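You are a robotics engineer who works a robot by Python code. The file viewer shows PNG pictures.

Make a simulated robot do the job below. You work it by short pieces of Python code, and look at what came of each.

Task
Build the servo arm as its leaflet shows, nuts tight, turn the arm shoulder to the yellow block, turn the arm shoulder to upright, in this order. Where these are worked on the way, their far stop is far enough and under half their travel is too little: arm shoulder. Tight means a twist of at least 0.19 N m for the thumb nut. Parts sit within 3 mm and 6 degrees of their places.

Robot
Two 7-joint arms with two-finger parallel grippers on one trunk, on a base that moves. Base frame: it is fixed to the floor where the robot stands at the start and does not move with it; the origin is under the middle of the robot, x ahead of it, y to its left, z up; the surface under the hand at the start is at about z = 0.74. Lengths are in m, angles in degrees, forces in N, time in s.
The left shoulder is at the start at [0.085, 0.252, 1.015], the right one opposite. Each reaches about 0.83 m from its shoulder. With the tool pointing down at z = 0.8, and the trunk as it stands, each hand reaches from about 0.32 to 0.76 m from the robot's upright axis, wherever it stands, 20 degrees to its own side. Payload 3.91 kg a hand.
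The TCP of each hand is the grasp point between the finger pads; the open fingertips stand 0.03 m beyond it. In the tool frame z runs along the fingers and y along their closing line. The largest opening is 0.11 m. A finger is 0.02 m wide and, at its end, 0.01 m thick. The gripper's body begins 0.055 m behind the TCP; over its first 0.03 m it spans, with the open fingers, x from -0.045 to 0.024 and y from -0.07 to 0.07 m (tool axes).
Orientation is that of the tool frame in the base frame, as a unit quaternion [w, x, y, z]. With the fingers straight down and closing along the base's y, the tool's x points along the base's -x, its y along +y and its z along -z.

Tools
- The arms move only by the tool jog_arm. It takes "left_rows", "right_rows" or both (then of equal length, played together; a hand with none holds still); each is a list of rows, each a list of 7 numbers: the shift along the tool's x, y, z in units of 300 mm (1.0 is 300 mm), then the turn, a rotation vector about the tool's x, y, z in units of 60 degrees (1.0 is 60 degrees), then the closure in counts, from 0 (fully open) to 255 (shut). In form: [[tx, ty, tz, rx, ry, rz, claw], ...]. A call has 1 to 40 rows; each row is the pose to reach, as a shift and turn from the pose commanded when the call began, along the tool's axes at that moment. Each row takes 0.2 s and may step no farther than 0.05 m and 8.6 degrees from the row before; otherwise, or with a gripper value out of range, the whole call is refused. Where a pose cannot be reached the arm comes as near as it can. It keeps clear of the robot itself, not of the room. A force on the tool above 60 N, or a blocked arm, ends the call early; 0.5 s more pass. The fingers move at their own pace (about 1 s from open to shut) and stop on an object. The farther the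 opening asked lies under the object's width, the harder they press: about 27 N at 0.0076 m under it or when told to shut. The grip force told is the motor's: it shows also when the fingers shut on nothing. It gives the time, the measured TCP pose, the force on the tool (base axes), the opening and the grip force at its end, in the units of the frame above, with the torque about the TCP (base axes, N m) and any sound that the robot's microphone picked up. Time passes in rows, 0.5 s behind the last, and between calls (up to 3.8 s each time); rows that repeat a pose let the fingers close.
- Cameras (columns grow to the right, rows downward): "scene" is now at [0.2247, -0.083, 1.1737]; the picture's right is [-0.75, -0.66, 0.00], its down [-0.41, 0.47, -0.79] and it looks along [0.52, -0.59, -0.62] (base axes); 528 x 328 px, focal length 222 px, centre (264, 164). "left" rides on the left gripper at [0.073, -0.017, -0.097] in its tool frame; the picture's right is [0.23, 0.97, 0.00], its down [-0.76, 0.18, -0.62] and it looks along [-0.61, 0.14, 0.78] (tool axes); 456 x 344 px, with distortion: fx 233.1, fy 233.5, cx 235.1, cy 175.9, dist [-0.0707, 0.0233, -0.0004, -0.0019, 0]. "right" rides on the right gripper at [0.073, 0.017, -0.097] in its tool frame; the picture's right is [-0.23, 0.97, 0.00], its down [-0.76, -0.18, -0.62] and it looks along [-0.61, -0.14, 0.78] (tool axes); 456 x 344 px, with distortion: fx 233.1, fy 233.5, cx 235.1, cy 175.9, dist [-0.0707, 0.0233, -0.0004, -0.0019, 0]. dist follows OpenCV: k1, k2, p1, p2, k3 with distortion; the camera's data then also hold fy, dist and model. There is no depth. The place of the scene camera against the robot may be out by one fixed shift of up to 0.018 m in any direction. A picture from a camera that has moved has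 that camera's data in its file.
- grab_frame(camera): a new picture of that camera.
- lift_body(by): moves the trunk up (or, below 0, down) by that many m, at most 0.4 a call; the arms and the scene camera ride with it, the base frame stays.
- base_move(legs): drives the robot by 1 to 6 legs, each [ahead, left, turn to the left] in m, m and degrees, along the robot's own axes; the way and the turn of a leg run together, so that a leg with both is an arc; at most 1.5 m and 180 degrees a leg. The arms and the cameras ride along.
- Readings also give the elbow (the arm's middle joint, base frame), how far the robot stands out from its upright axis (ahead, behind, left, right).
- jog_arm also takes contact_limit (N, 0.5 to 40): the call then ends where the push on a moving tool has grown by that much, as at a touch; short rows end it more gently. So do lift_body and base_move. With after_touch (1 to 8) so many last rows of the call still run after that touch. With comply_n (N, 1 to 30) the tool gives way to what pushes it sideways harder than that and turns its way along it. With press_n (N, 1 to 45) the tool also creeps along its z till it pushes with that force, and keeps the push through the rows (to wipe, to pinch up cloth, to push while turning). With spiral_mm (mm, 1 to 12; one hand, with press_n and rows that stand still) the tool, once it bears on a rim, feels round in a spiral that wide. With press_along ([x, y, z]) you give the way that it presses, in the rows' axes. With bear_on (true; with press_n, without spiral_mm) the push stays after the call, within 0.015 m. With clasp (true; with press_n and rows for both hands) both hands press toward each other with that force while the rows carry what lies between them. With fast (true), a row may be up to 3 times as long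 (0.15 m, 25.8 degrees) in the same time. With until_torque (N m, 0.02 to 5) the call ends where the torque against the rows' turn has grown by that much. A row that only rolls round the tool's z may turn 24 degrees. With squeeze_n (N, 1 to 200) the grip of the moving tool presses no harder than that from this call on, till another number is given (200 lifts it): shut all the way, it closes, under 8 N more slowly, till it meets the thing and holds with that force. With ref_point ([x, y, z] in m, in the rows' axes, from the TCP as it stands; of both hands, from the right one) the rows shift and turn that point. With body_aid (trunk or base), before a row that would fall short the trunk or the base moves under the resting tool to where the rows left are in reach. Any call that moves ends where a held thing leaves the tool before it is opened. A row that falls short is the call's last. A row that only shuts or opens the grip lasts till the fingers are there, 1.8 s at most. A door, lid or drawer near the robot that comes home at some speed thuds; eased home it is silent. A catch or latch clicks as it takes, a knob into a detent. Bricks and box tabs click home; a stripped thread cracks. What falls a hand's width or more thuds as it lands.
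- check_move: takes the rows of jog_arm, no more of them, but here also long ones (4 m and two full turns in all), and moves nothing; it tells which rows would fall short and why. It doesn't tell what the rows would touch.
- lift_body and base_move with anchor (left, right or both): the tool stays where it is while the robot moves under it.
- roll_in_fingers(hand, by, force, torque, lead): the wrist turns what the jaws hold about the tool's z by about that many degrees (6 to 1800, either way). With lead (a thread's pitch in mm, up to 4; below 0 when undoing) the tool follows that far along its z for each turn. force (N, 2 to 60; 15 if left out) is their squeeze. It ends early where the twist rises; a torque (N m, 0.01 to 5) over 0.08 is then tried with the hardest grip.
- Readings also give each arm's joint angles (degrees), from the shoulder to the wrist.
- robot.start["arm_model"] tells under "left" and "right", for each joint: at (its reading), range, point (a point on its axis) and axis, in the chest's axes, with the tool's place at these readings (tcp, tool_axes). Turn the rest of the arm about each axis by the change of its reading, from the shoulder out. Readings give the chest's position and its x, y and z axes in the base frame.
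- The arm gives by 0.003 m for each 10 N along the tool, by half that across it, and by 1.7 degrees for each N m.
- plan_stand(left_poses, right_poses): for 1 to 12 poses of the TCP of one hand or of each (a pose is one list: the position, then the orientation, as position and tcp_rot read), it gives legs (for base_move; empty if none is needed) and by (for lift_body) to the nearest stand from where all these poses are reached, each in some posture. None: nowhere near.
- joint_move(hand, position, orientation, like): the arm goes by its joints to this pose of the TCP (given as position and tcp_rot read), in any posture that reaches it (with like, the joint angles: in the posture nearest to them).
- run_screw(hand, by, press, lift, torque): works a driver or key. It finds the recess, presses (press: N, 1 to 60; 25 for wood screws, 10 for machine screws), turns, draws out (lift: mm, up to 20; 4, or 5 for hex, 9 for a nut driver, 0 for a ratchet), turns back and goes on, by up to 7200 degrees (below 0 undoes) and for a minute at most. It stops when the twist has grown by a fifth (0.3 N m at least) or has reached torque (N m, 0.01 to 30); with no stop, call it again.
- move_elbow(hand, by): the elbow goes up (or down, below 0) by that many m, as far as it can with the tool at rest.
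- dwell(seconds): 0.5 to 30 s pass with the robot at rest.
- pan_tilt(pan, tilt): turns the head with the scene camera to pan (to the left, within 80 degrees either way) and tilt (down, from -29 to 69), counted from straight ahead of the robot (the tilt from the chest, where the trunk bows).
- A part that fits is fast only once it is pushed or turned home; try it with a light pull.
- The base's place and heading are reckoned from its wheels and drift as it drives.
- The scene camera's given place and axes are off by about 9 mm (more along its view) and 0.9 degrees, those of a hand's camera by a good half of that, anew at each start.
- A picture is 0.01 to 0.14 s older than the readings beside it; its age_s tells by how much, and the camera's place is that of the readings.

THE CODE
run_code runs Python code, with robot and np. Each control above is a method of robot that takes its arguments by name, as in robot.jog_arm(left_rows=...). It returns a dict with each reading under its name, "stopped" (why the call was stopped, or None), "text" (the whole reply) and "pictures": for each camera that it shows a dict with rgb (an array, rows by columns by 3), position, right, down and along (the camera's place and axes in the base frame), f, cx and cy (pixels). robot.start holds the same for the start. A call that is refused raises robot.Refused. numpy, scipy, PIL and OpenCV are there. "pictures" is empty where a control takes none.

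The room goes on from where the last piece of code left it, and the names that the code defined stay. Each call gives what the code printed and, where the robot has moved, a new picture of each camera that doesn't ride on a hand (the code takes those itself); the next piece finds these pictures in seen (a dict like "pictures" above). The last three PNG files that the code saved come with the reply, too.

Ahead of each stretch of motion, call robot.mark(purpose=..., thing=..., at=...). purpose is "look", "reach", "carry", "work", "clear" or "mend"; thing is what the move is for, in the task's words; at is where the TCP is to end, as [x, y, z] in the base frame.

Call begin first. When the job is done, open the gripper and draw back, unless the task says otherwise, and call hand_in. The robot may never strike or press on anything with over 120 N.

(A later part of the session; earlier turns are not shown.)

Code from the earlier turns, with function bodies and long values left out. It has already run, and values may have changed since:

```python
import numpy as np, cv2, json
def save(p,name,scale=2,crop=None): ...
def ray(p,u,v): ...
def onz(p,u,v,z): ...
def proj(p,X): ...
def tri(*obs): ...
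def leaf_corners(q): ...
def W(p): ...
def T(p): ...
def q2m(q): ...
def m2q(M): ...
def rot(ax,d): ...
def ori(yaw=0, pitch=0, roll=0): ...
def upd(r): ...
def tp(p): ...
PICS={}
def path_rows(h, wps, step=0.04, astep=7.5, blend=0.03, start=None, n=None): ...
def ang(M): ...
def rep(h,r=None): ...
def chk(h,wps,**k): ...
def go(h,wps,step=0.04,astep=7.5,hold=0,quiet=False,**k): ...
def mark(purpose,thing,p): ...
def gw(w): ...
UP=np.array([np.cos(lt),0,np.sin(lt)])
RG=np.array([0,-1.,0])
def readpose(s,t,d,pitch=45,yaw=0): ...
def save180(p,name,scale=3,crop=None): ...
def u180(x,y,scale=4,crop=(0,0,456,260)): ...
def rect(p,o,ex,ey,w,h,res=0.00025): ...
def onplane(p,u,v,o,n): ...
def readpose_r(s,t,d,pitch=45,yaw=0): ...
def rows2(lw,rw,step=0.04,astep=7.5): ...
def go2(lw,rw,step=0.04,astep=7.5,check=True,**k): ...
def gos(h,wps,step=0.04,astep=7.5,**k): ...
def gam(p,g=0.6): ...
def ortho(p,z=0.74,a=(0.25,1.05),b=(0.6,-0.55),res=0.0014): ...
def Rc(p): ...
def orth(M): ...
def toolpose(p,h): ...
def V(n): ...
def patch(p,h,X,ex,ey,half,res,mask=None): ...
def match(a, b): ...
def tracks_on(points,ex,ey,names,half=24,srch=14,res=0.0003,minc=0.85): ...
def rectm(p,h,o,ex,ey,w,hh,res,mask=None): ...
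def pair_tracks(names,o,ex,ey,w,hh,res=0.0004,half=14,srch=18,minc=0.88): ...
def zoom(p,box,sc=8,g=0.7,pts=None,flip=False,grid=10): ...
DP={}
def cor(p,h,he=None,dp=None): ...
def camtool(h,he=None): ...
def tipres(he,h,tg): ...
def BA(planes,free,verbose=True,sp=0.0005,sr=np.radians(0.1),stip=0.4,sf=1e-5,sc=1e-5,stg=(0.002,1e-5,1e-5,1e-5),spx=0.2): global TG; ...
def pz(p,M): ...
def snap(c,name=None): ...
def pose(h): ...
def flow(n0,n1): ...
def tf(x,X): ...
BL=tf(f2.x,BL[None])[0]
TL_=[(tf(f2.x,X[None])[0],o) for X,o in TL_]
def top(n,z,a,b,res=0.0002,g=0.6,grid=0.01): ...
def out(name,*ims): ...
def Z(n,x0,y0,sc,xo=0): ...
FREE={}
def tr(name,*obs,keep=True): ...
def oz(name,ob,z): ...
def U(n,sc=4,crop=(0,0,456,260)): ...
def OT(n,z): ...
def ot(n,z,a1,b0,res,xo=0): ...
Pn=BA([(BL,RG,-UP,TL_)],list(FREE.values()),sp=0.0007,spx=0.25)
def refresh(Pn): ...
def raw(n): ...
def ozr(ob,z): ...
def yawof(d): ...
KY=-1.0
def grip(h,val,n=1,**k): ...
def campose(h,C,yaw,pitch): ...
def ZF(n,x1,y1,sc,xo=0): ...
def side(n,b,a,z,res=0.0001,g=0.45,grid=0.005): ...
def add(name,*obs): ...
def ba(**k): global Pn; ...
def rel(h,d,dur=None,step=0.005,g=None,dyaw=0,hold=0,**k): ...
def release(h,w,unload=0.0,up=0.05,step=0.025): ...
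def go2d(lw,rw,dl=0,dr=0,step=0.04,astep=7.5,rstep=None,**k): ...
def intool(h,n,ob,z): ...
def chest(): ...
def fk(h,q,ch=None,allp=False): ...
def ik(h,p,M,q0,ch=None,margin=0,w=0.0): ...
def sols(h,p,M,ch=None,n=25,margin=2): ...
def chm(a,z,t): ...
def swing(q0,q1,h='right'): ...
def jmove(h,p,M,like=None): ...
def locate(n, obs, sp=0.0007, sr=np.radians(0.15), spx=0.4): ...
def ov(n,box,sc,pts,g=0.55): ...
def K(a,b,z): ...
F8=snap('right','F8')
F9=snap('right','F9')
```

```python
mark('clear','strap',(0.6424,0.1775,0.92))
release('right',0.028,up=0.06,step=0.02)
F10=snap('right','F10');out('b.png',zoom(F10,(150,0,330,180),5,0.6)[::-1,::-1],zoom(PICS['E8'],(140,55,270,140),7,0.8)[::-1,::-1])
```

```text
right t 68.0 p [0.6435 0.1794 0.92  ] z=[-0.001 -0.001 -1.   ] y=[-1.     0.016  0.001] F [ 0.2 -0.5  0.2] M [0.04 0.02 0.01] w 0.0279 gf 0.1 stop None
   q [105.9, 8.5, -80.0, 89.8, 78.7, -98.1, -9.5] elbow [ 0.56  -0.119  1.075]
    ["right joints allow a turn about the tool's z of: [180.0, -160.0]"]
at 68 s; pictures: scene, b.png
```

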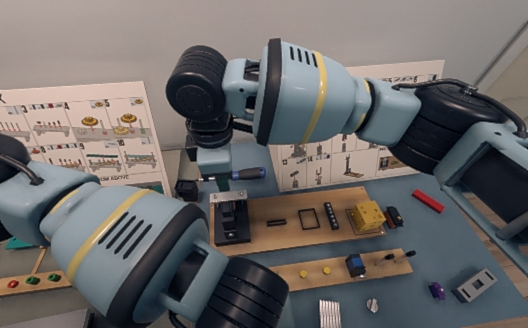

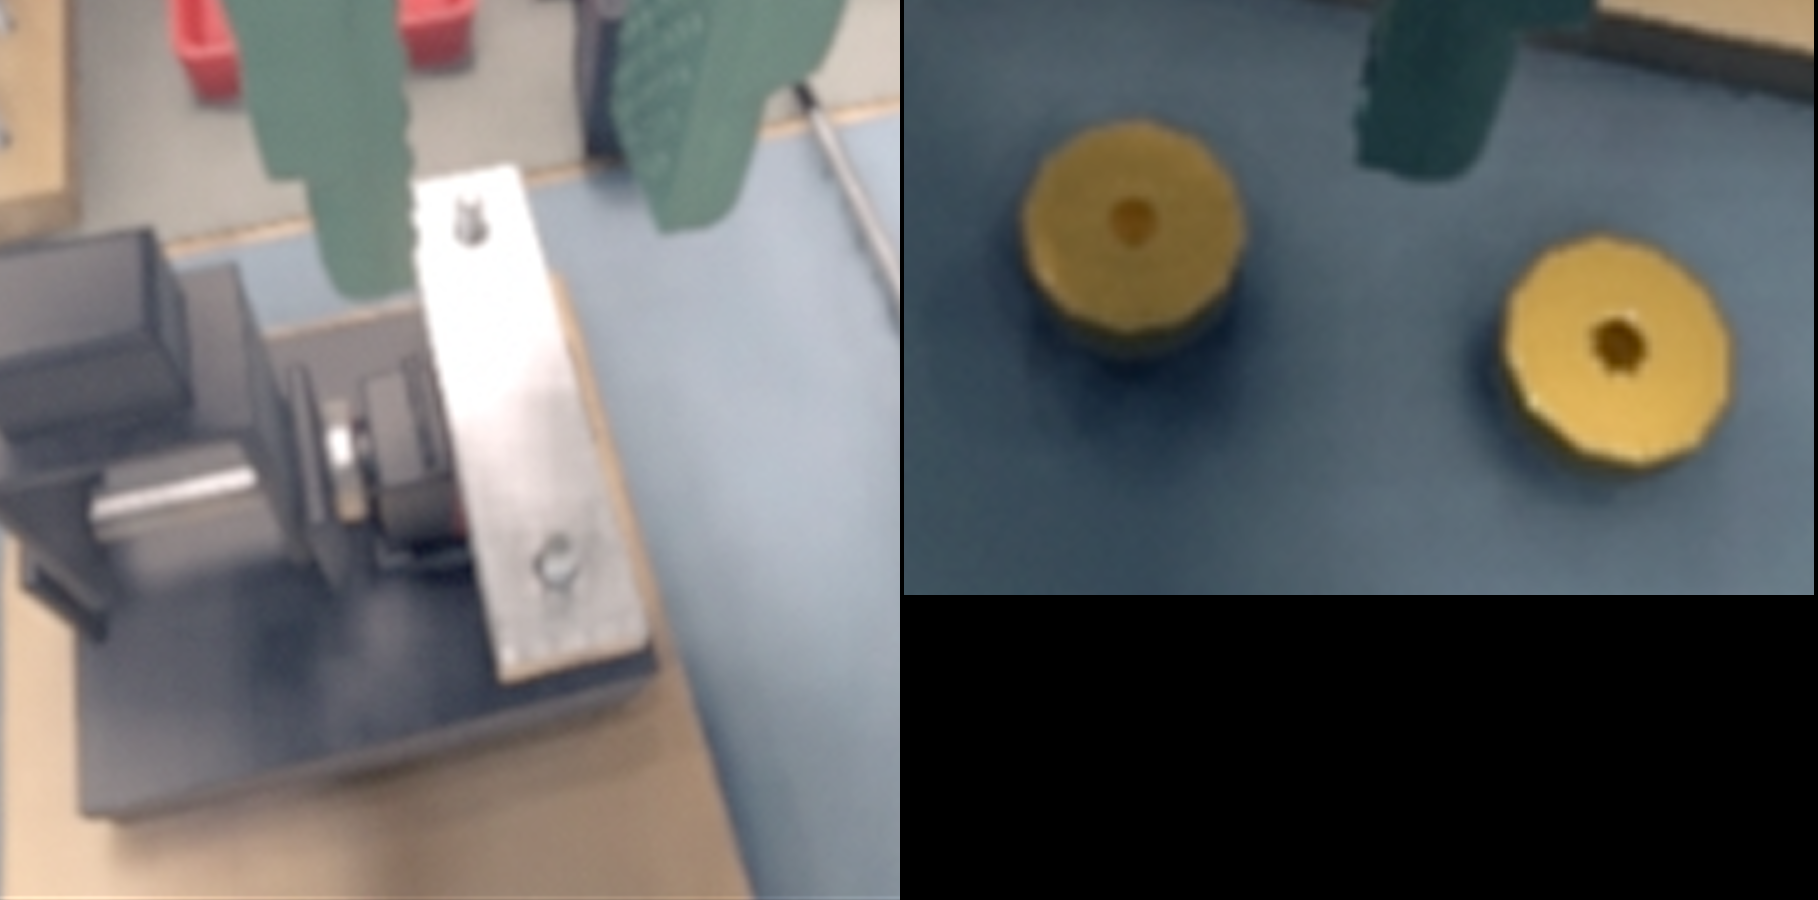

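```python
e8=ZF('E8',270,140,7,904);l2n=ot('L2',0.752,0.45,0.19,0.0002,1004)
tr('nutA',e8(1133,220),l2n(1185,203),keep=False);tr('nutB',e8(1618,345),l2n(1456,212),keep=False)
for z in (0.750,0.752):
    print(ozr(e8(1133,220),z),ozr(e8(1618,345),z),np.linalg.norm(ozr(e8(1022,222),z)-ozr(e8(1246,228),z)))
print(ozr(e8(1133,333),0.752),ozr(e8(1133,356),0.740))
f10=ZF('F10',330,180,5)
print('strap',ozr(f10(500,668),0.827),ozr(f10(646,636),0.827),ozr(f10(517,166),0.827),ozr(f10(471,232),0.827),ozr(f10(556,568),0.827))
```

```text
nutA     [409.3 154.1 751. ] [ 0.1  0.3 -0.  -0.2]
nutB     [407.4 100.  750.4] [ 0.2  0.6 -0.  -0.3]
[0.4095 0.1541 0.75  ] [0.4071 0.0997 0.75  ] 0.025248425671137883
[0.4086 0.1538 0.752 ] [0.4063 0.1002 0.752 ] 0.02495959701592998
[0.3962 0.1509 0.752 ] [0.3978 0.1514 0.74  ]
strap [0.6311 0.1392 0.827 ] [0.6528 0.138  0.827 ] [0.6561 0.2205 0.827 ] [0.6444 0.2091 0.827 ] [0.6428 0.1504 0.827 ]
at 68 s; pictures: none, as the robot has not moved
```

```python
mark('reach','thumb nut',(0.4093,0.154,0.7745))
r=go2d([((0.4093,0.154,0.79),ori(0)),((0.4093,0.154,0.7745),None,gw(0.036))],[((0.635,0.10,0.94),ori(80)),((0.6,-0.2,0.92),ori(45)),((0.598,-0.339,0.84),ori(33),gw(0.04))],step=0.012,rstep=0.045)
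grip('left',255)
E9=snap('left','E9');G1=snap('right','G1')
out('a.png',zoom(E9,(170,80,300,200),6,0.7)[::-1,::-1],zoom(G1,(130,0,330,200),4,0.7)[::-1,::-1])
```

```text
left t 71.1 p [0.411  0.1522 0.7732] z=[-0.     0.002 -1.   ] y=[0.001 1.    0.002] F [ 1.   0.2 -0.3] M [-0.   -0.02 -0.01] w 0.0362 gf 0.0 stop None
   q [101.6, 6.8, -112.2, 123.8, -116.6, 79.9, -57.8] elbow [0.547 0.418 1.031]
    ["left joints allow a turn about the tool's z of: [130.0, -250.0]", "right joints allow a turn about the tool's z of: [180.0, -160.0]"]
right t 71.1 p [ 0.5977 -0.3427  0.8409] z=[ 0.005  0.001 -1.   ] y=[-0.549  0.836 -0.002] F [-0.8  0.6 -0.3] M [-0.02  0.    0.  ] w 0.0397 gf 0.0 stop None
   q [86.9, 81.0, -73.3, 101.4, 82.7, -77.6, -12.6] elbow [ 0.307 -0.422  1.098]
    ["left joints allow a turn about the tool's z of: [130.0, -250.0]", "right joints allow a turn about the tool's z of: [180.0, -160.0]"]
left t 71.7 p [0.411  0.152  0.7731] z=[ 0.     0.002 -1.   ] y=[0.001 1.    0.002] F [-0.5 -0.4  0.3] M [0.01 0.02 0.  ] w 0.0237 gf 27.1 stop None
   q [101.6, 6.8, -112.2, 123.8, -116.6, 79.8, -57.8] elbow [0.547 0.418 1.031]
    ["left joints allow a turn about the tool's z of: [130.0, -250.0]"]
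at 72 s; pictures: scene, a.png
```

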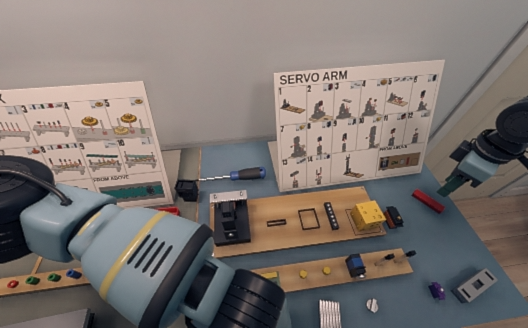

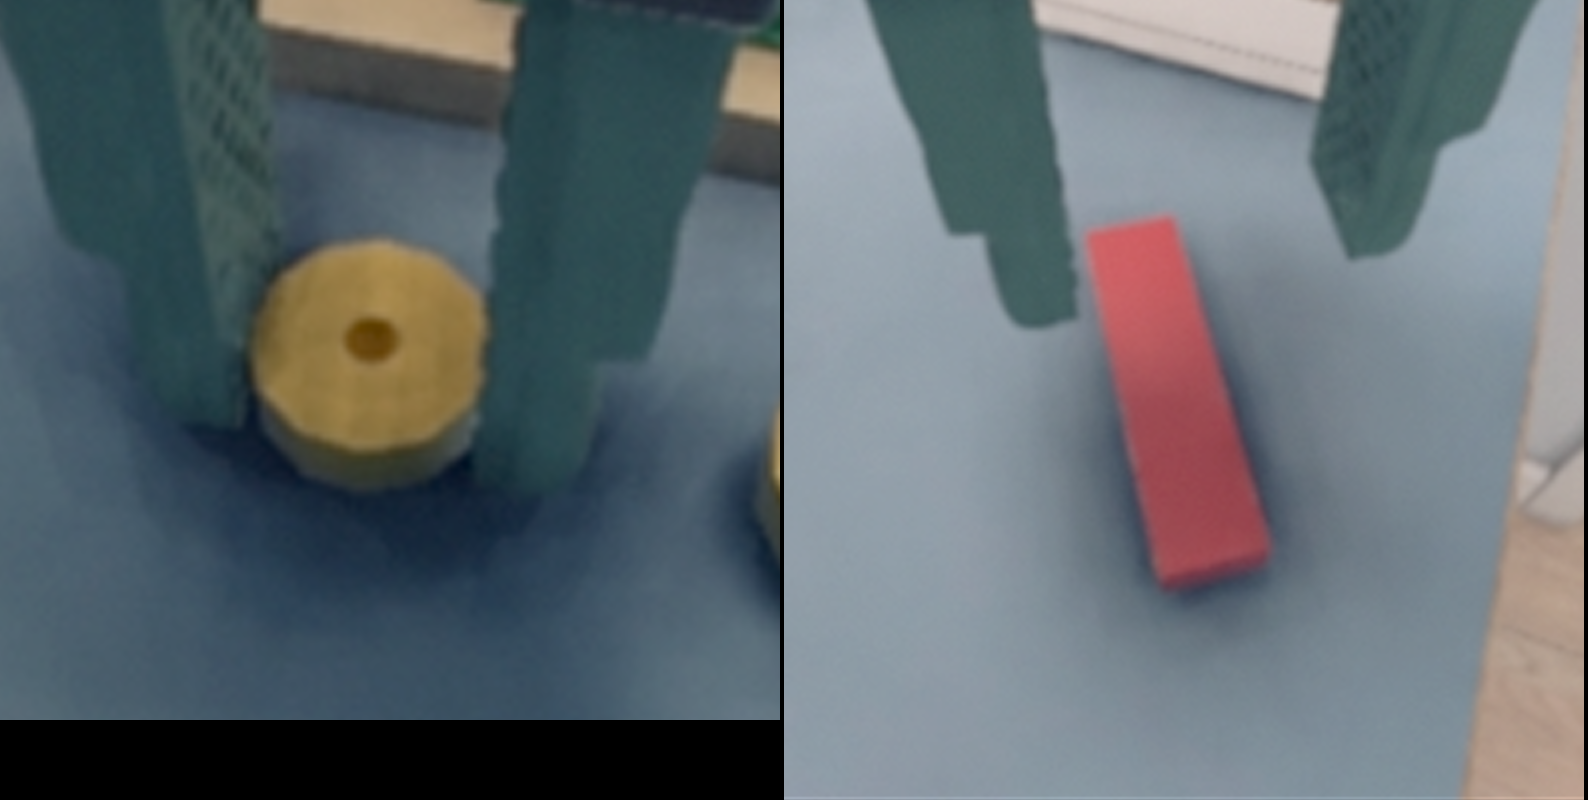

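```python
e9=ZF('E9',300,200,6)
for z in (0.0226,0.0236):
    print([intool('left','E9',e9(*x),z).round(4) for x in [(371,340),(251,345),(489,340),(368,452),(378,238)]])
```

```text
[array([-0.    ,  0.0002,  0.0226]), array([0.0034, 0.012 , 0.0226]), array([-0.0028, -0.0115,  0.0226]), array([ 0.0123, -0.0025,  0.0226]), array([-0.0126,  0.0025,  0.0226])]
[array([-0.0006,  0.0004,  0.0236]), array([0.0028, 0.0122, 0.0236]), array([-0.0034, -0.0115,  0.0236]), array([ 0.0118, -0.0024,  0.0236]), array([-0.0133,  0.0027,  0.0236])]
at 72 s; pictures: none, as the robot has not moved
```

```python
mark('carry','thumb nut',(0.643,0.207,0.872))
r=gos('left',[((0.42,0.16,0.83),None),((0.53,0.225,0.925),None),((0.62,0.215,0.93),None),((0.643,0.207,0.915),ori(KY))])
E10=snap('left','E10')
out('a.png',zoom(E10,(150,20,300,180),6,0.7)[::-1,::-1],top('E10',0.828,(0.62,0.665),(0.225,0.13),0.000125,0.7,0.005))
```

```text
left t 74.1 p [0.642  0.2129 0.9141] z=[ 0.001  0.001 -1.   ] y=[0.017 1.    0.001] F [ 0.3 -0.2 -0.9] M [-0.02 -0.01  0.  ] w 0.0237 gf 27.0 stop None
   q [118.2, 21.8, -95.8, 99.9, -90.0, 84.6, -103.1] elbow [0.547 0.506 1.132]
    ["left joints allow a turn about the tool's z of: [60.0, -270.0]"]
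at 74 s; pictures: scene, a.png
```

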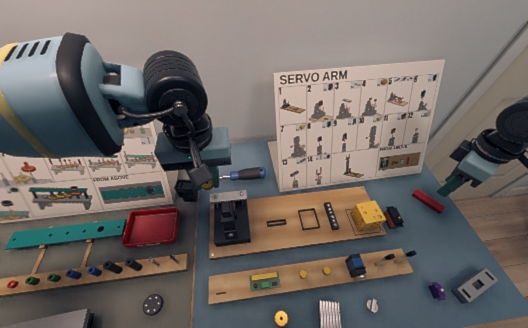

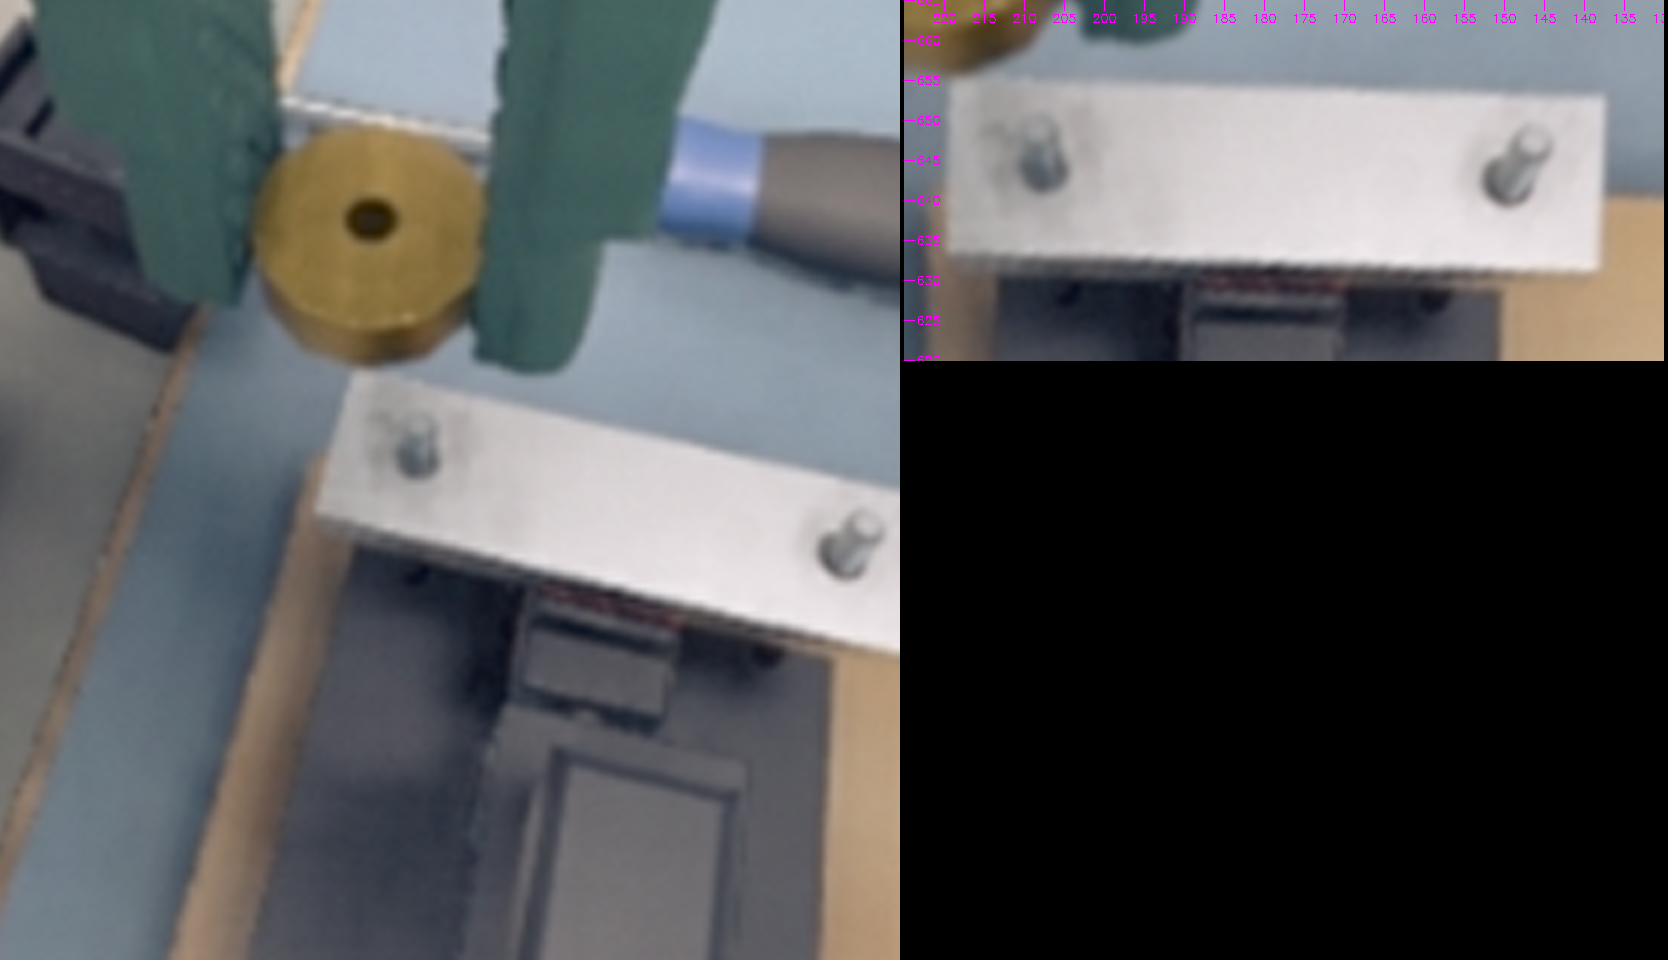

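```python
mark('carry','thumb nut',(0.6438,0.2073,0.868))
go('left',[((0.6438,0.2073,0.895),None),((0.6438,0.2073,0.879),None)],step=0.012)
E11=snap('left','E11')
out('a.png',zoom(E11,(150,50,300,190),6,0.7)[::-1,::-1],top('E11',0.828,(0.62,0.665),(0.225,0.13),0.000125,0.7,0.005))
```

```text
left t 75.1 p [0.6442 0.2041 0.8814] z=[ 0.003  0.002 -1.   ] y=[0.013 1.    0.002] F [0.  0.6 0. ] M [ 0.02 -0.03  0.02] w 0.0237 gf 27.2 stop None
   q [115.0, 20.1, -97.7, 98.0, -93.5, 82.0, -102.8] elbow [0.553 0.495 1.113]
    ["left joints allow a turn about the tool's z of: [60.0, -270.0]"]
at 75 s; pictures: scene, a.png
```

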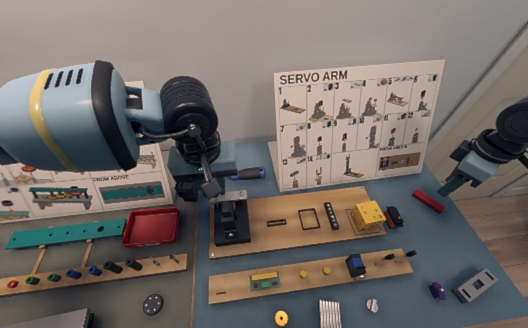

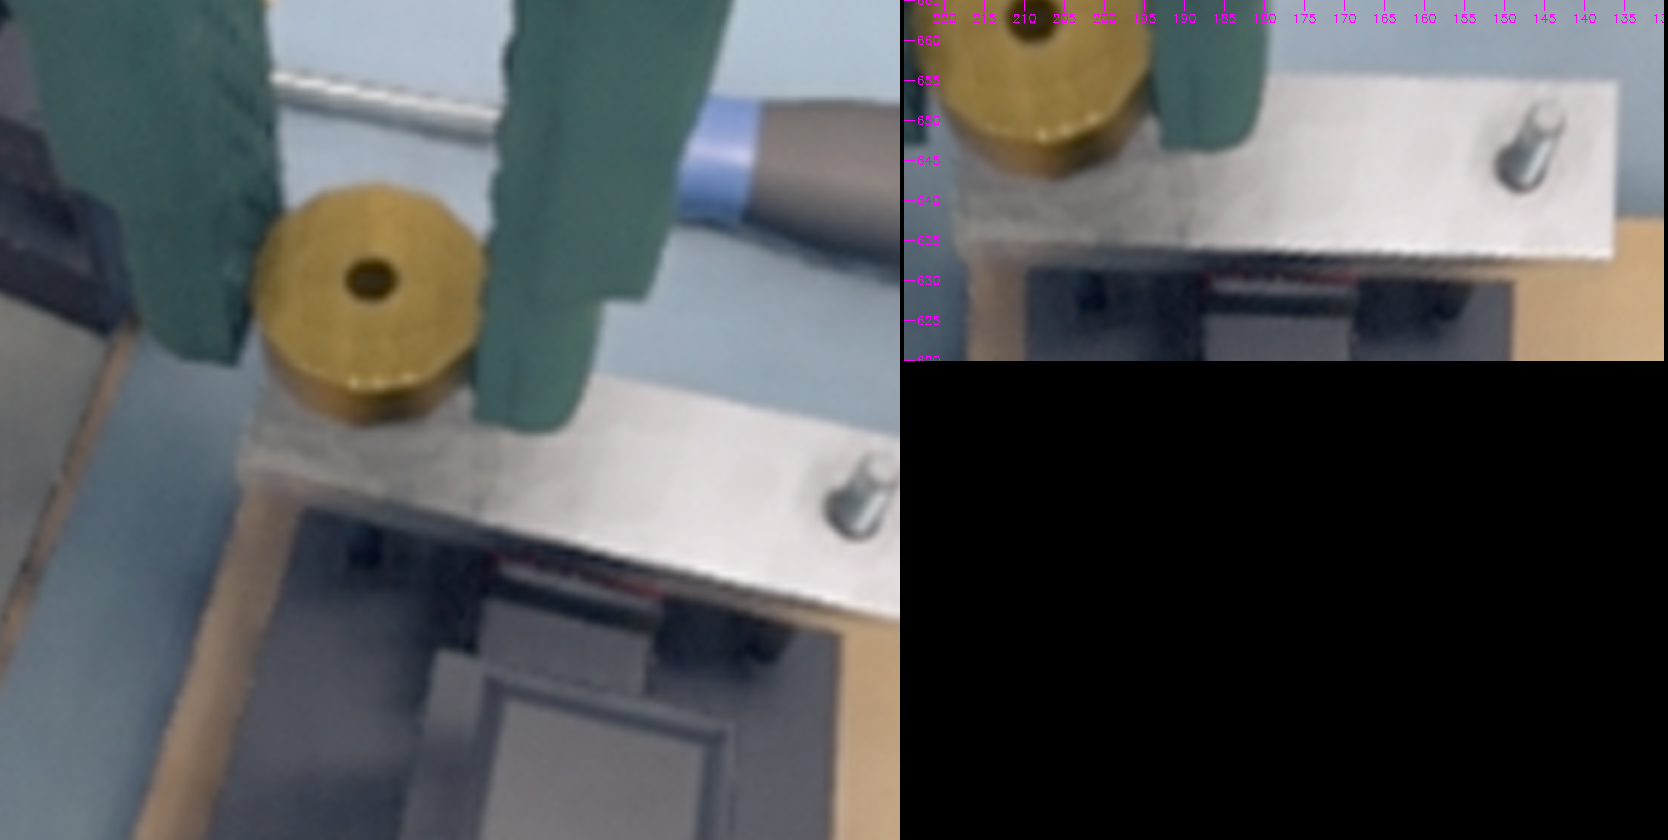

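```python
E12=snap('left','E12');print(E11['tool'][0],E12['tool'][0])
g=lambda n:cv2.cvtColor(PICS[n]['rgb'],cv2.COLOR_RGB2GRAY)[20:148,60:188].astype(np.float32)
print(cv2.phaseCorrelate(g('E11'),g('E12'),cv2.createHanningWindow((128,128),cv2.CV_32F)))
out('a.png',zoom(E12,(125,60,285,150),10,0.9)[::-1,::-1])
out('b.png',zoom(E10,(125,55,265,130),10,0.9)[::-1,::-1])
```

```text
[0.6442 0.2041 0.8814] [0.6442 0.2041 0.8814]
((0.03946056879340176, -0.001735042735447223), 0.9385401546023786)
at 75 s; pictures: a.png, b.png
```

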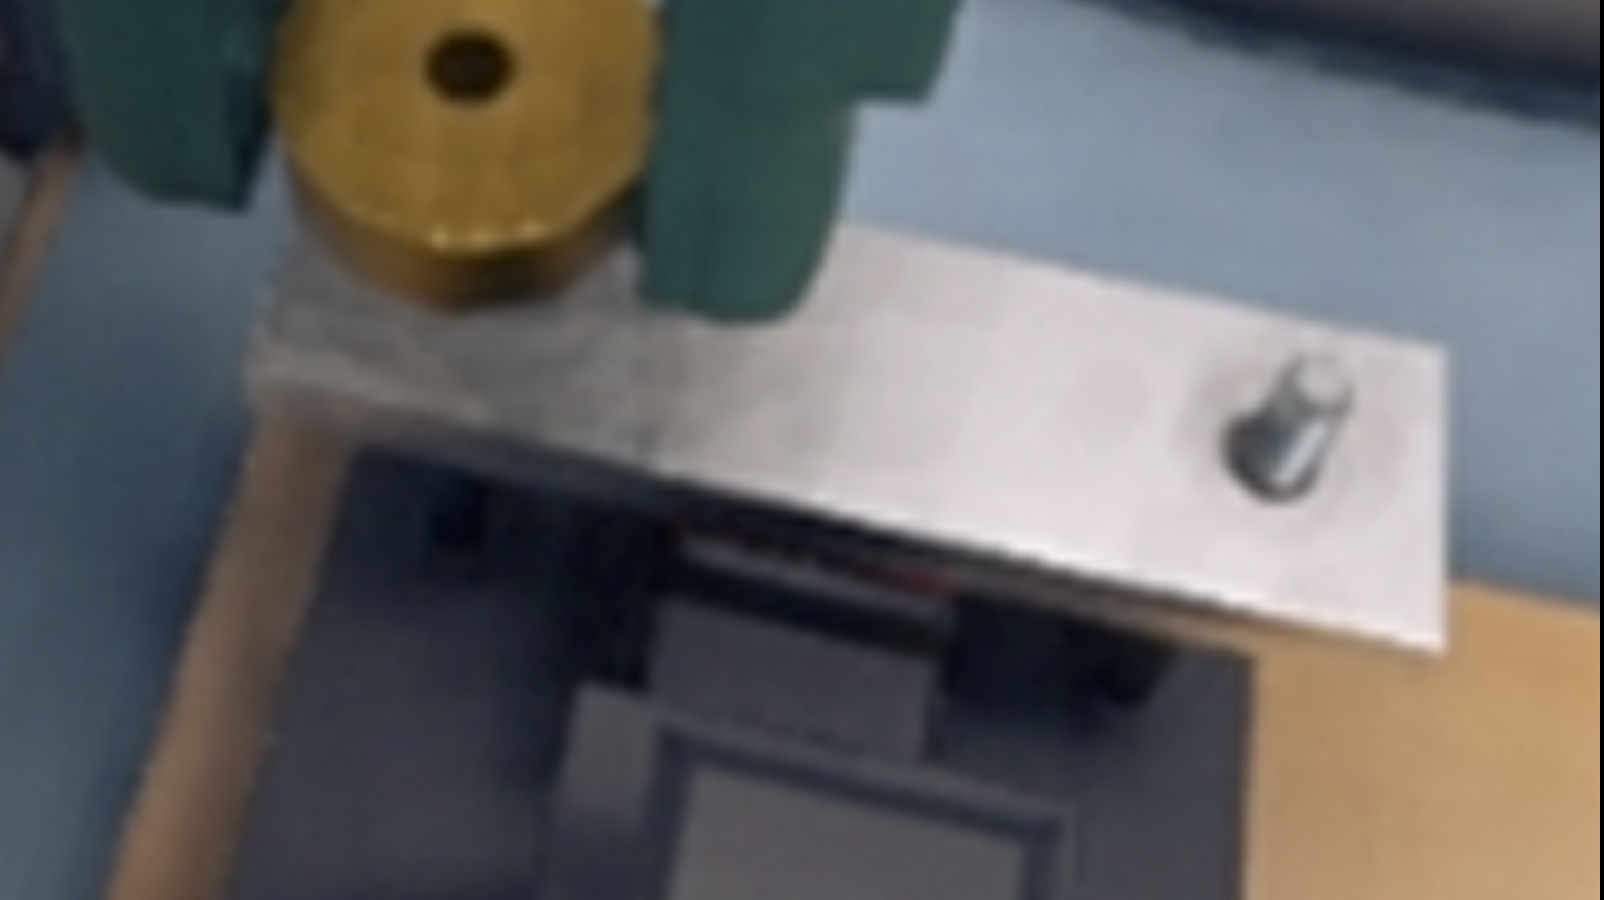

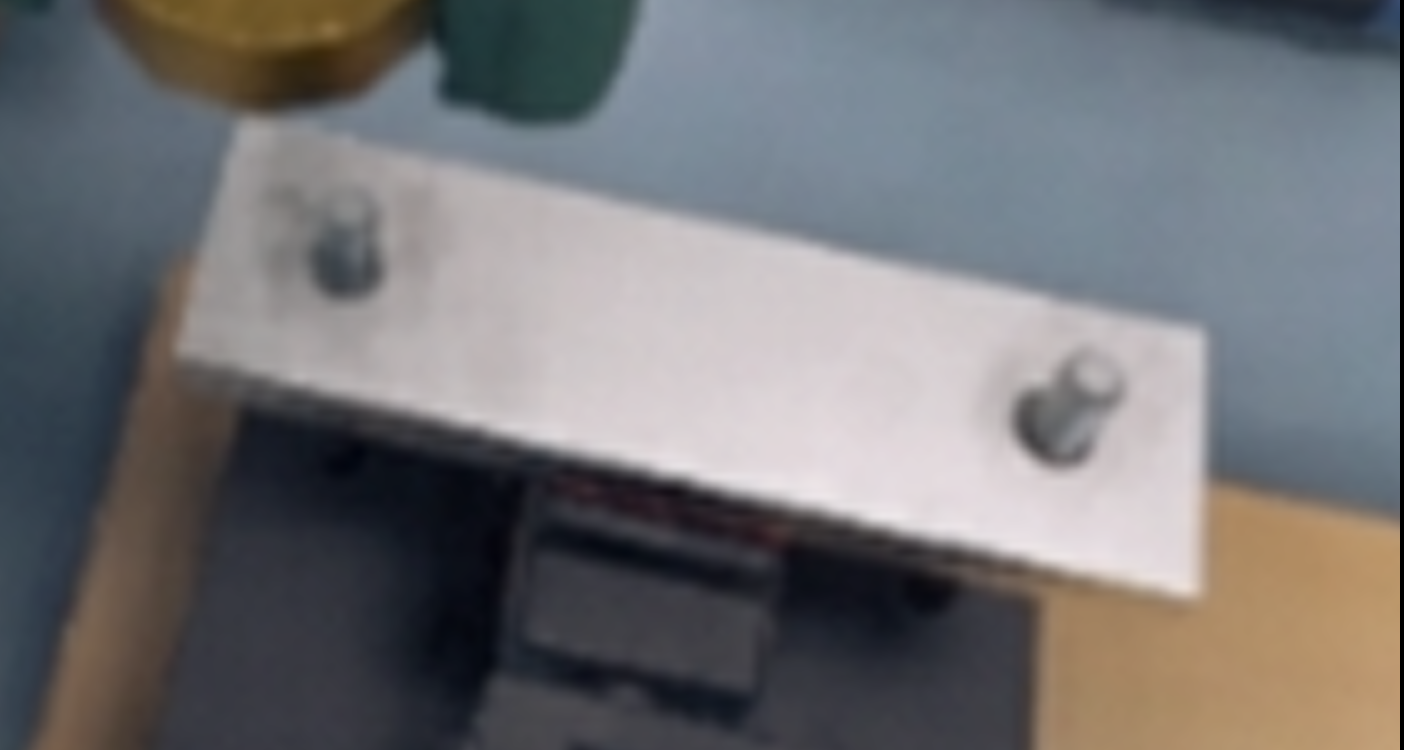

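```python
e12=ZF('E12',285,150,10);e10=ZF('E10',265,130,10)
tr('sFRc',e12(1447,656),e10(1201,600),f10(500,668))
tr('sBRc',e12(1448,346),e10(1208,329),f10(646,636))
tr('sFLc',e12(247,368),e10(175,354))
tr('hR',e12(1274,453),e10(1056,425),f10(556,568))
tr('hL',e10(346,260),f10(471,232))
add('stRt',e12(1320,378),e10(1096,373));add('stLt',e10(351,207),f10(469,200))
tr('shBL',e12(584,684),ZF('E10',300,180,6)(508,702),f10(235,263))
def ba(**k):
    global Pn
    Pn=BA([(BL,RG,-UP,TL_)],list(FREE.values()),sp=0.0009,sr=np.radians(0.13),spx=0.25,**k);refresh(Pn)
def show(*ns):
    for n in ns: print(n,(FREE[n][0]*1e3).round(1))
ba(verbose=False);show('sFRc','sBRc','sFLc','hR','hL','stRt','stLt','shBL')
for n in ('E10','E12','F10'): print(n,DP[n][:3]*1e3,np.degrees(DP[n][3:]),V(n)['tool'][0],ang(V(n)['tool'][1]))
```

```text
sFRc     [630.6 138.4 831.7] [ 1.4 -0.4 -1.1  0.7  0.3 -0.2]
sBRc     [652.1 137.5 831.8] [ 0.9 -1.  -1.   0.7 -0.   0.3]
sFLc     [633.2 218.6 831. ] [ 1.2 -0.9 -1.   0.8]
hR       [642.1 149.4 831.4] [ 1.3 -0.7 -1.1  0.9  0.3 -0.1]
hL       [643.9 207.6 829.5] [ 0.1  0.2  0.1 -0.2]
stRt     [642.6 148.6 840.4] [ 0.   0.2 -0.  -0.   0.2  1.1 -0.   0.1  1.  -2.2 -1.2  0.2]
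stLt     [643.1 206.6 840.8] [ 0.4  0.1  0.4  1.   0.4  0.7 -0.1 -0.3 -0.7 -0.6  0.5 -1.3]
shBL     [606.  190.7 867.4] [ 1.7 -0.8 -1.2  1.1  0.3 -0.3]
cost img 200.1 prior 34.8 tip 8.7 step 1.4549981940654e-05 TG [ 9.3771 30.0001 55.1001  0.0002] [0.0996 0.01   0.01   0.01  ]
left mm [ 0.78 -1.61 -3.28] +- [0.35 0.35 0.33] deg [-0.14 -1.05 -0.16] +- [0.1  0.13 0.08] intr [-0. -0.  0.] [0. 0. 0.] tip [ 0.  -0.  -0.1  0.1  0.1 -0.5 -0.   0.5]
right mm [-2.07  4.52  3.42] +- [0.36 0.38 0.34] deg [-0.15 -0.65  0.12] +- [0.12 0.15 0.09] intr [-0.  0. -0.] [0. 0. 0.] tip [-0.1 -0.   0.2  0.2 -0.1  0.6 -0.1 -0.6]
sFRc [630.6 137.8 829.9]
sBRc [652.5 136.9 829.9]
sFLc [632.8 218.4 830.8]
hR [642.2 148.9 829.6]
hL [643.8 206.7 829.7]
stRt [642.7 148.7 840.3]
stLt [643.4 206.4 841.2]
shBL [605.7 190.5 866.1]
E10 [ 0.1454 -0.7678  0.0696] [-0.0559  0.0031  0.0089] [0.6421 0.2121 0.9141] z=[ 0.001 -0.    -1.   ] y=[ 0.017  1.    -0.   ]
E12 [-0.9171  0.4398 -0.8782] [ 0.0333  0.0326 -0.0274] [0.6432 0.2045 0.8805] z=[ 0.002  0.002 -1.   ] y=[0.013 1.    0.002]
F10 [-0.3594 -0.8725 -0.2134] [-0.0206 -0.0162  0.0349] [0.6431 0.1785 0.9198] z=[-0.001 -0.001 -1.   ] y=[-1.     0.016  0.001]
at 75 s; pictures: none, as the robot has not moved
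```

```python
def relp(h,ds,step=0.005,**k):
    p,M=pose(h)
    return go(h,[(p+np.array(d,float),None) for d in ds],step=step,**k)
mark('carry','thumb nut',(0.6435,0.2065,0.868))
r=relp('left',[(0.0002,0.0017,-0.003),(0.0002,0.0017,-0.02)],step=0.003,contact_limit=4)
E13=snap('left','E13')
out('a.png',zoom(E13,(115,70,285,170),9,0.8)[::-1,::-1])
```

```text
left t 76.3 p [0.6442 0.2059 0.8765] z=[ 0.002  0.004 -1.   ] y=[0.013 1.    0.004] F [-1.   1.4 -0.2] M [ 0.04 -0.03 -0.01] w 0.0237 gf 26.4 stop stopped in row 4 (left hand): the force on the tool changed by as much as was asked; the commanded pose now lies on the row's line, as far along as the tool got
   q [114.5, 20.2, -98.0, 97.9, -93.9, 81.6, -103.0] elbow [0.551 0.498 1.113]
    ["left joints allow a turn about the tool's z of: [60.0, -280.0]", "stopped in row 4 (left hand): the force on the tool changed by as much as was asked; the commanded pose now lies on the row's line, as far along as the tool got"]
at 76 s; pictures: scene, a.png
```

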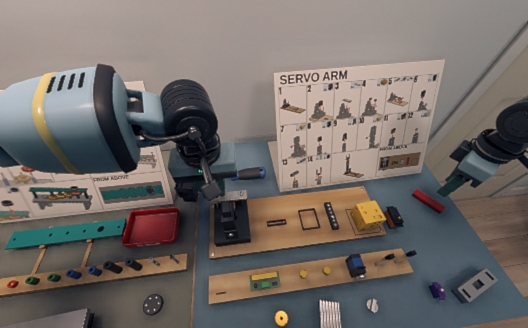

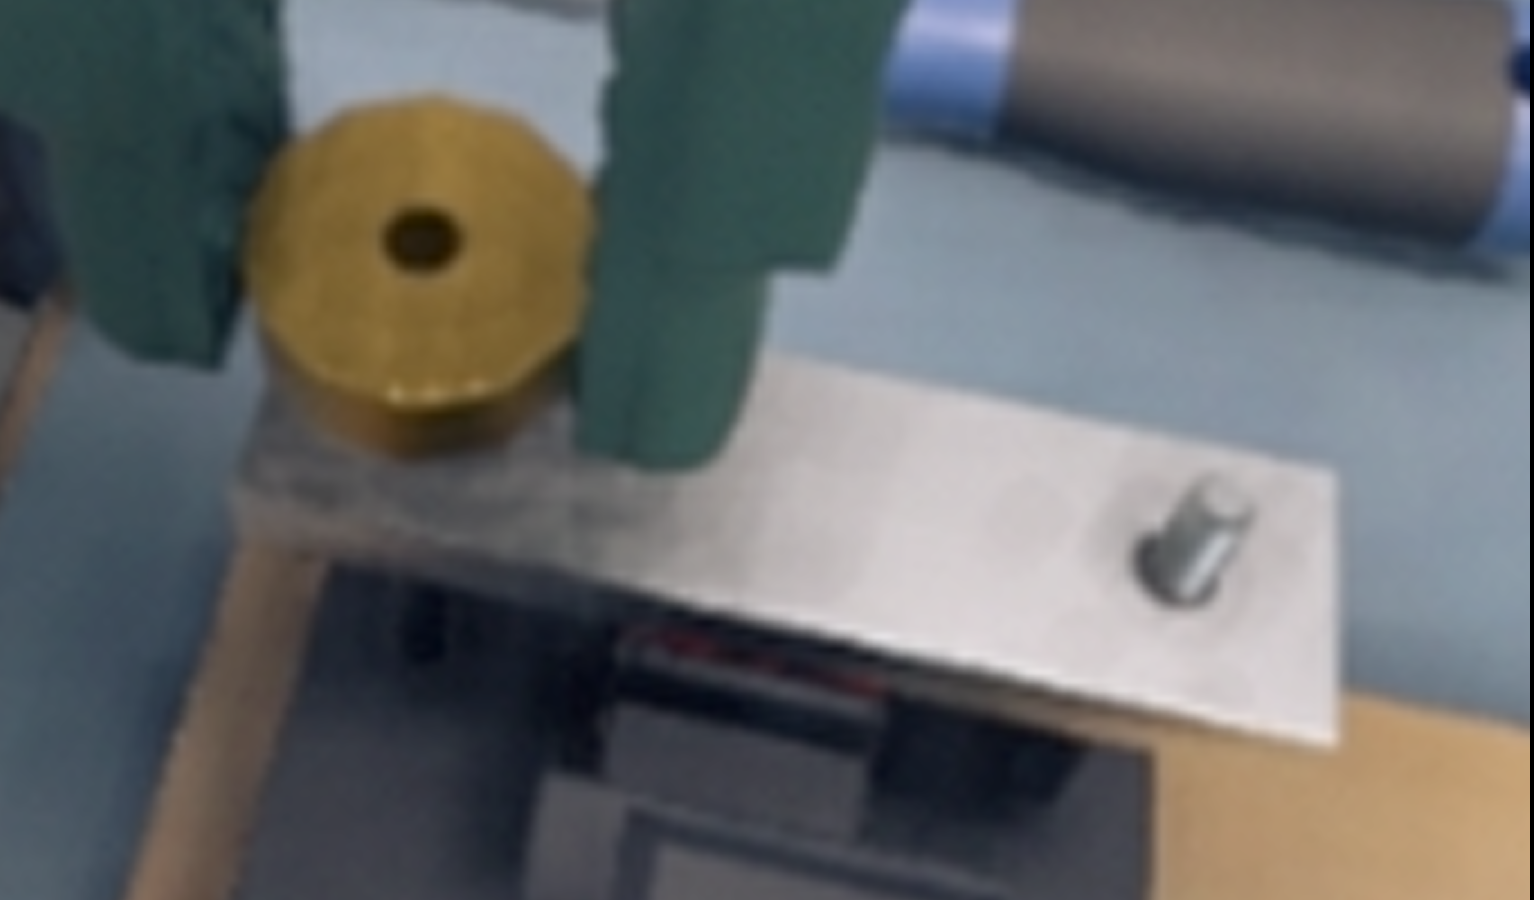

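```python
e13=ZF('E13',285,170,9)
q=locate('E13',[('sFRc',e13(1339,748)),('sBRc',e13(1340,467)),('sFLc',e13(229,486)),('hR',e13(1179,567)),('stRt',e13(1225,497)),('shBL',e13(542,769))],sp=0.001)
t,M=q['tool'];print(t,t+M@[0,0.0002,0.0328],FREE['stLt'][0])
print(robot.dwell(seconds=0.5)['text'])
```

```text
E13 dp mm [-0.85 -0.49 -0.98] [ 0.04 -0.01  0.08] res [-0.  -0.1  0.  -0.1  0.  -0.1  0.1  0.2  0.2  0.2 -0.3 -0.1]
[0.6434 0.2054 0.8756] [0.6434 0.2058 0.8428] [0.6434 0.2064 0.8412]
time: 76.8
left_position: [0.7138, -0.3495, 0.8754]
left_tcp_rot: [0.001, 0.139, 0.99, 0.001]
left_ft_force: [1.2, 0.1, -1.4]
left_mean force: [0.08, 1.27, -0.46]
left_moment: [0.01, -0.05, -0.01]
left_gripper_width: 0.0237
left_finger_force: 27.3
left_joint angles: [114.5, 20.2, -98.0, 97.9, -93.9, 81.6, -103.0]
left_elbow: [0.7003, -0.0424, 1.1127]
right_position: [0.527, -0.8669, 0.8402]
right_tcp_rot: [0.003, -0.16, 0.987, 0.0]
right_ft_force: [-0.4, 0.4, 0.3]
right_mean force: [-0.03, -0.21, 0.02]
right_moment: [0.02, 0.02, -0.01]
right_gripper_width: 0.0397
right_finger_force: 0.1
right_joint angles: [86.9, 81.0, -73.3, 101.5, 82.7, -77.7, -12.5]
right_elbow: [0.2259, -0.8675, 1.0982]
trunk travel left (down, up): [-0.396, 0.119]
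robot x, y, heading: [0.2417, -0.2755, -14.9]
stands out: [0.524, 0.293, 0.402, 0.64]
chest position: [0.2844, -0.2854, 1.1412]
chest axes: [[0.8595, -0.228, -0.4574], [0.2563, 0.9666, -0.0001], [0.4421, -0.1171, 0.8893]]
head pan, tilt: [-8.1, 52.1]
at 77 s; pictures: scene
```

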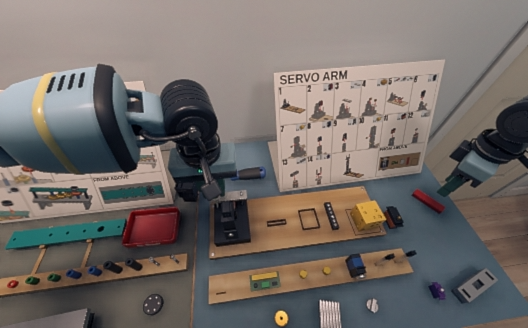

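```python
mark('work','thumb nut',(0.6435,0.2065,0.868))
p,M=pose('left');s=M.T@np.array([0,0.0005,0])/0.3
angs=[-20*i for i in range(1,8)]+[-140+20*i for i in range(1,10)]
rows=[[float(s[0]),float(s[1]),0,0,0,0,255]]+[[float(s[0]),float(s[1]),0,0,0,a/60,255] for a in angs]
r=upd(robot.jog_arm(left_rows=rows,press_n=3));rep('left')
E14=snap('left','E14');out('a.png',zoom(E14,(115,50,300,190),7,0.8)[::-1,::-1])
```

```text
left t 81.2 p [0.6416 0.2076 0.8672] z=[ 0.     0.001 -1.   ] y=[0.654 0.757 0.001] F [-5.5  4.2  3.3] M [0.2  0.17 0.03] w 0.0224 gf 26.4 stop None
   q [112.3, 20.5, -96.7, 97.8, -95.7, 82.4, -143.1] elbow [0.546 0.497 1.1  ]
    ["left joints allow a turn about the tool's z of: [20.0, -320.0]"]
at 81 s; pictures: scene, a.png
```

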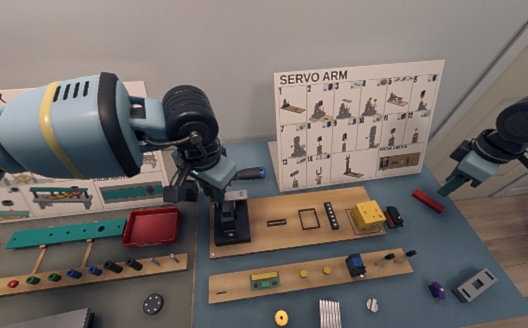

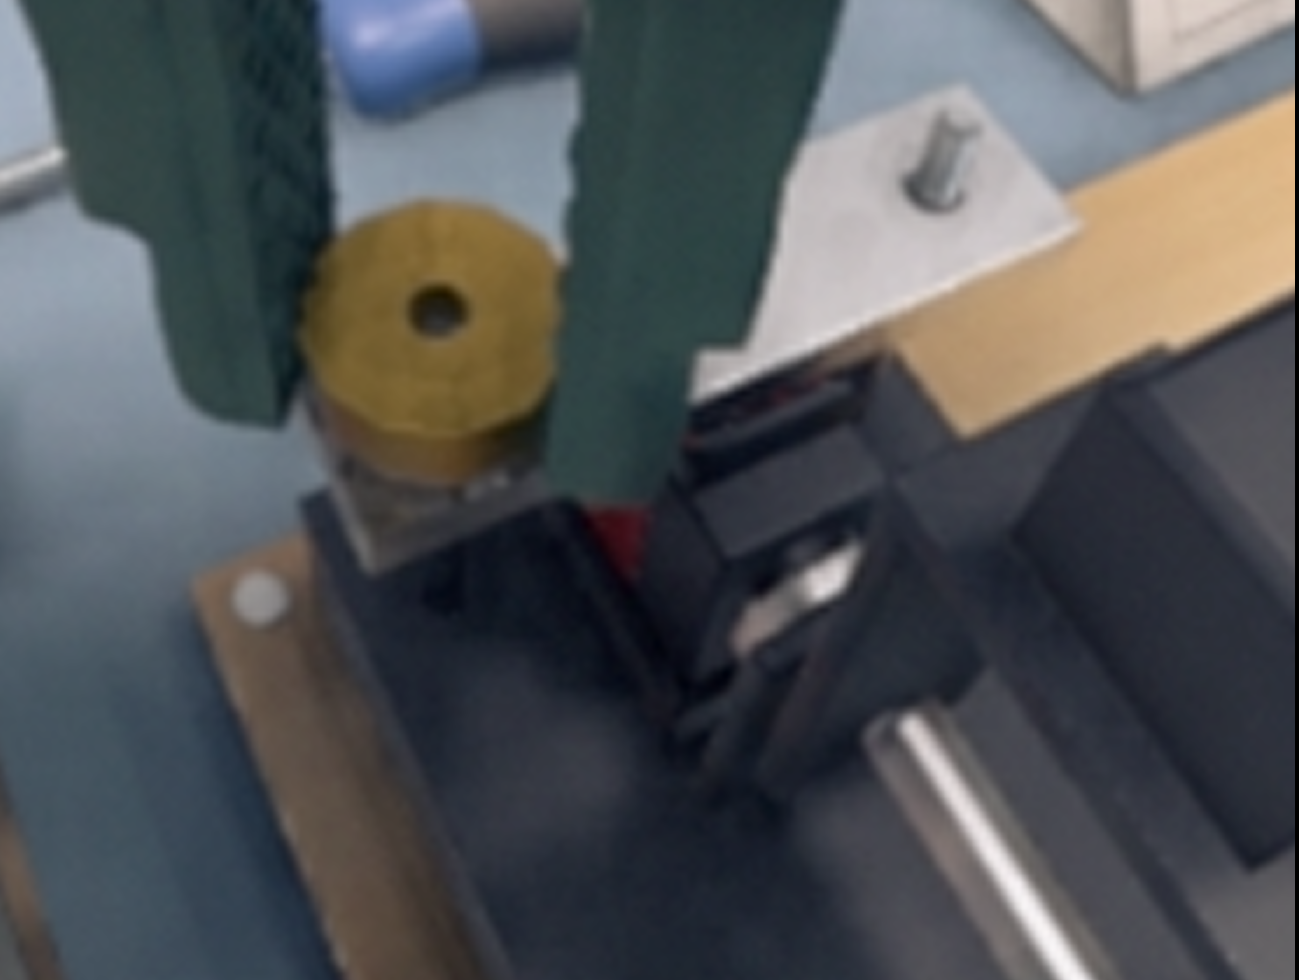

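```python
r=rel('left',(-0.0008,0.0006,0.0008),hold=2)
mark('work','thumb nut',(0.6435,0.2065,0.864))
r=upd(robot.roll_in_fingers(hand='left',by=720,force=15,torque=0.26,lead=0.6));rep('left')
E15=snap('left','E15');out('a.png',zoom(E15,(115,50,300,190),7,0.8)[::-1,::-1])
```

```text
left t 81.8 p [0.6418 0.2061 0.8663] z=[-0.004  0.003 -1.   ] y=[0.654 0.756 0.   ] F [-4.2  4.7  0.6] M [0.09 0.11 0.03] w 0.0224 gf 27.3 stop None
   q [112.4, 20.3, -96.7, 97.5, -95.4, 82.6, -143.3] elbow [0.55  0.495 1.102]
    ["left joints allow a turn about the tool's z of: [20.0, -320.0]"]
left t 124.5 p [0.6429 0.2061 0.866 ] z=[-0.006  0.008 -1.   ] y=[0.66  0.752 0.002] F [-0.   0.1  0.3] M [-0.    0.04  0.  ] w 0.0356 gf 0.0 stop None
   q [106.9, 20.4, -90.0, 97.4, -99.8, 88.2, -144.5] elbow [0.544 0.494 1.072]
    ['fingers rolled: 720.0', 'strokes: 5']
at 125 s; pictures: scene, a.png
```

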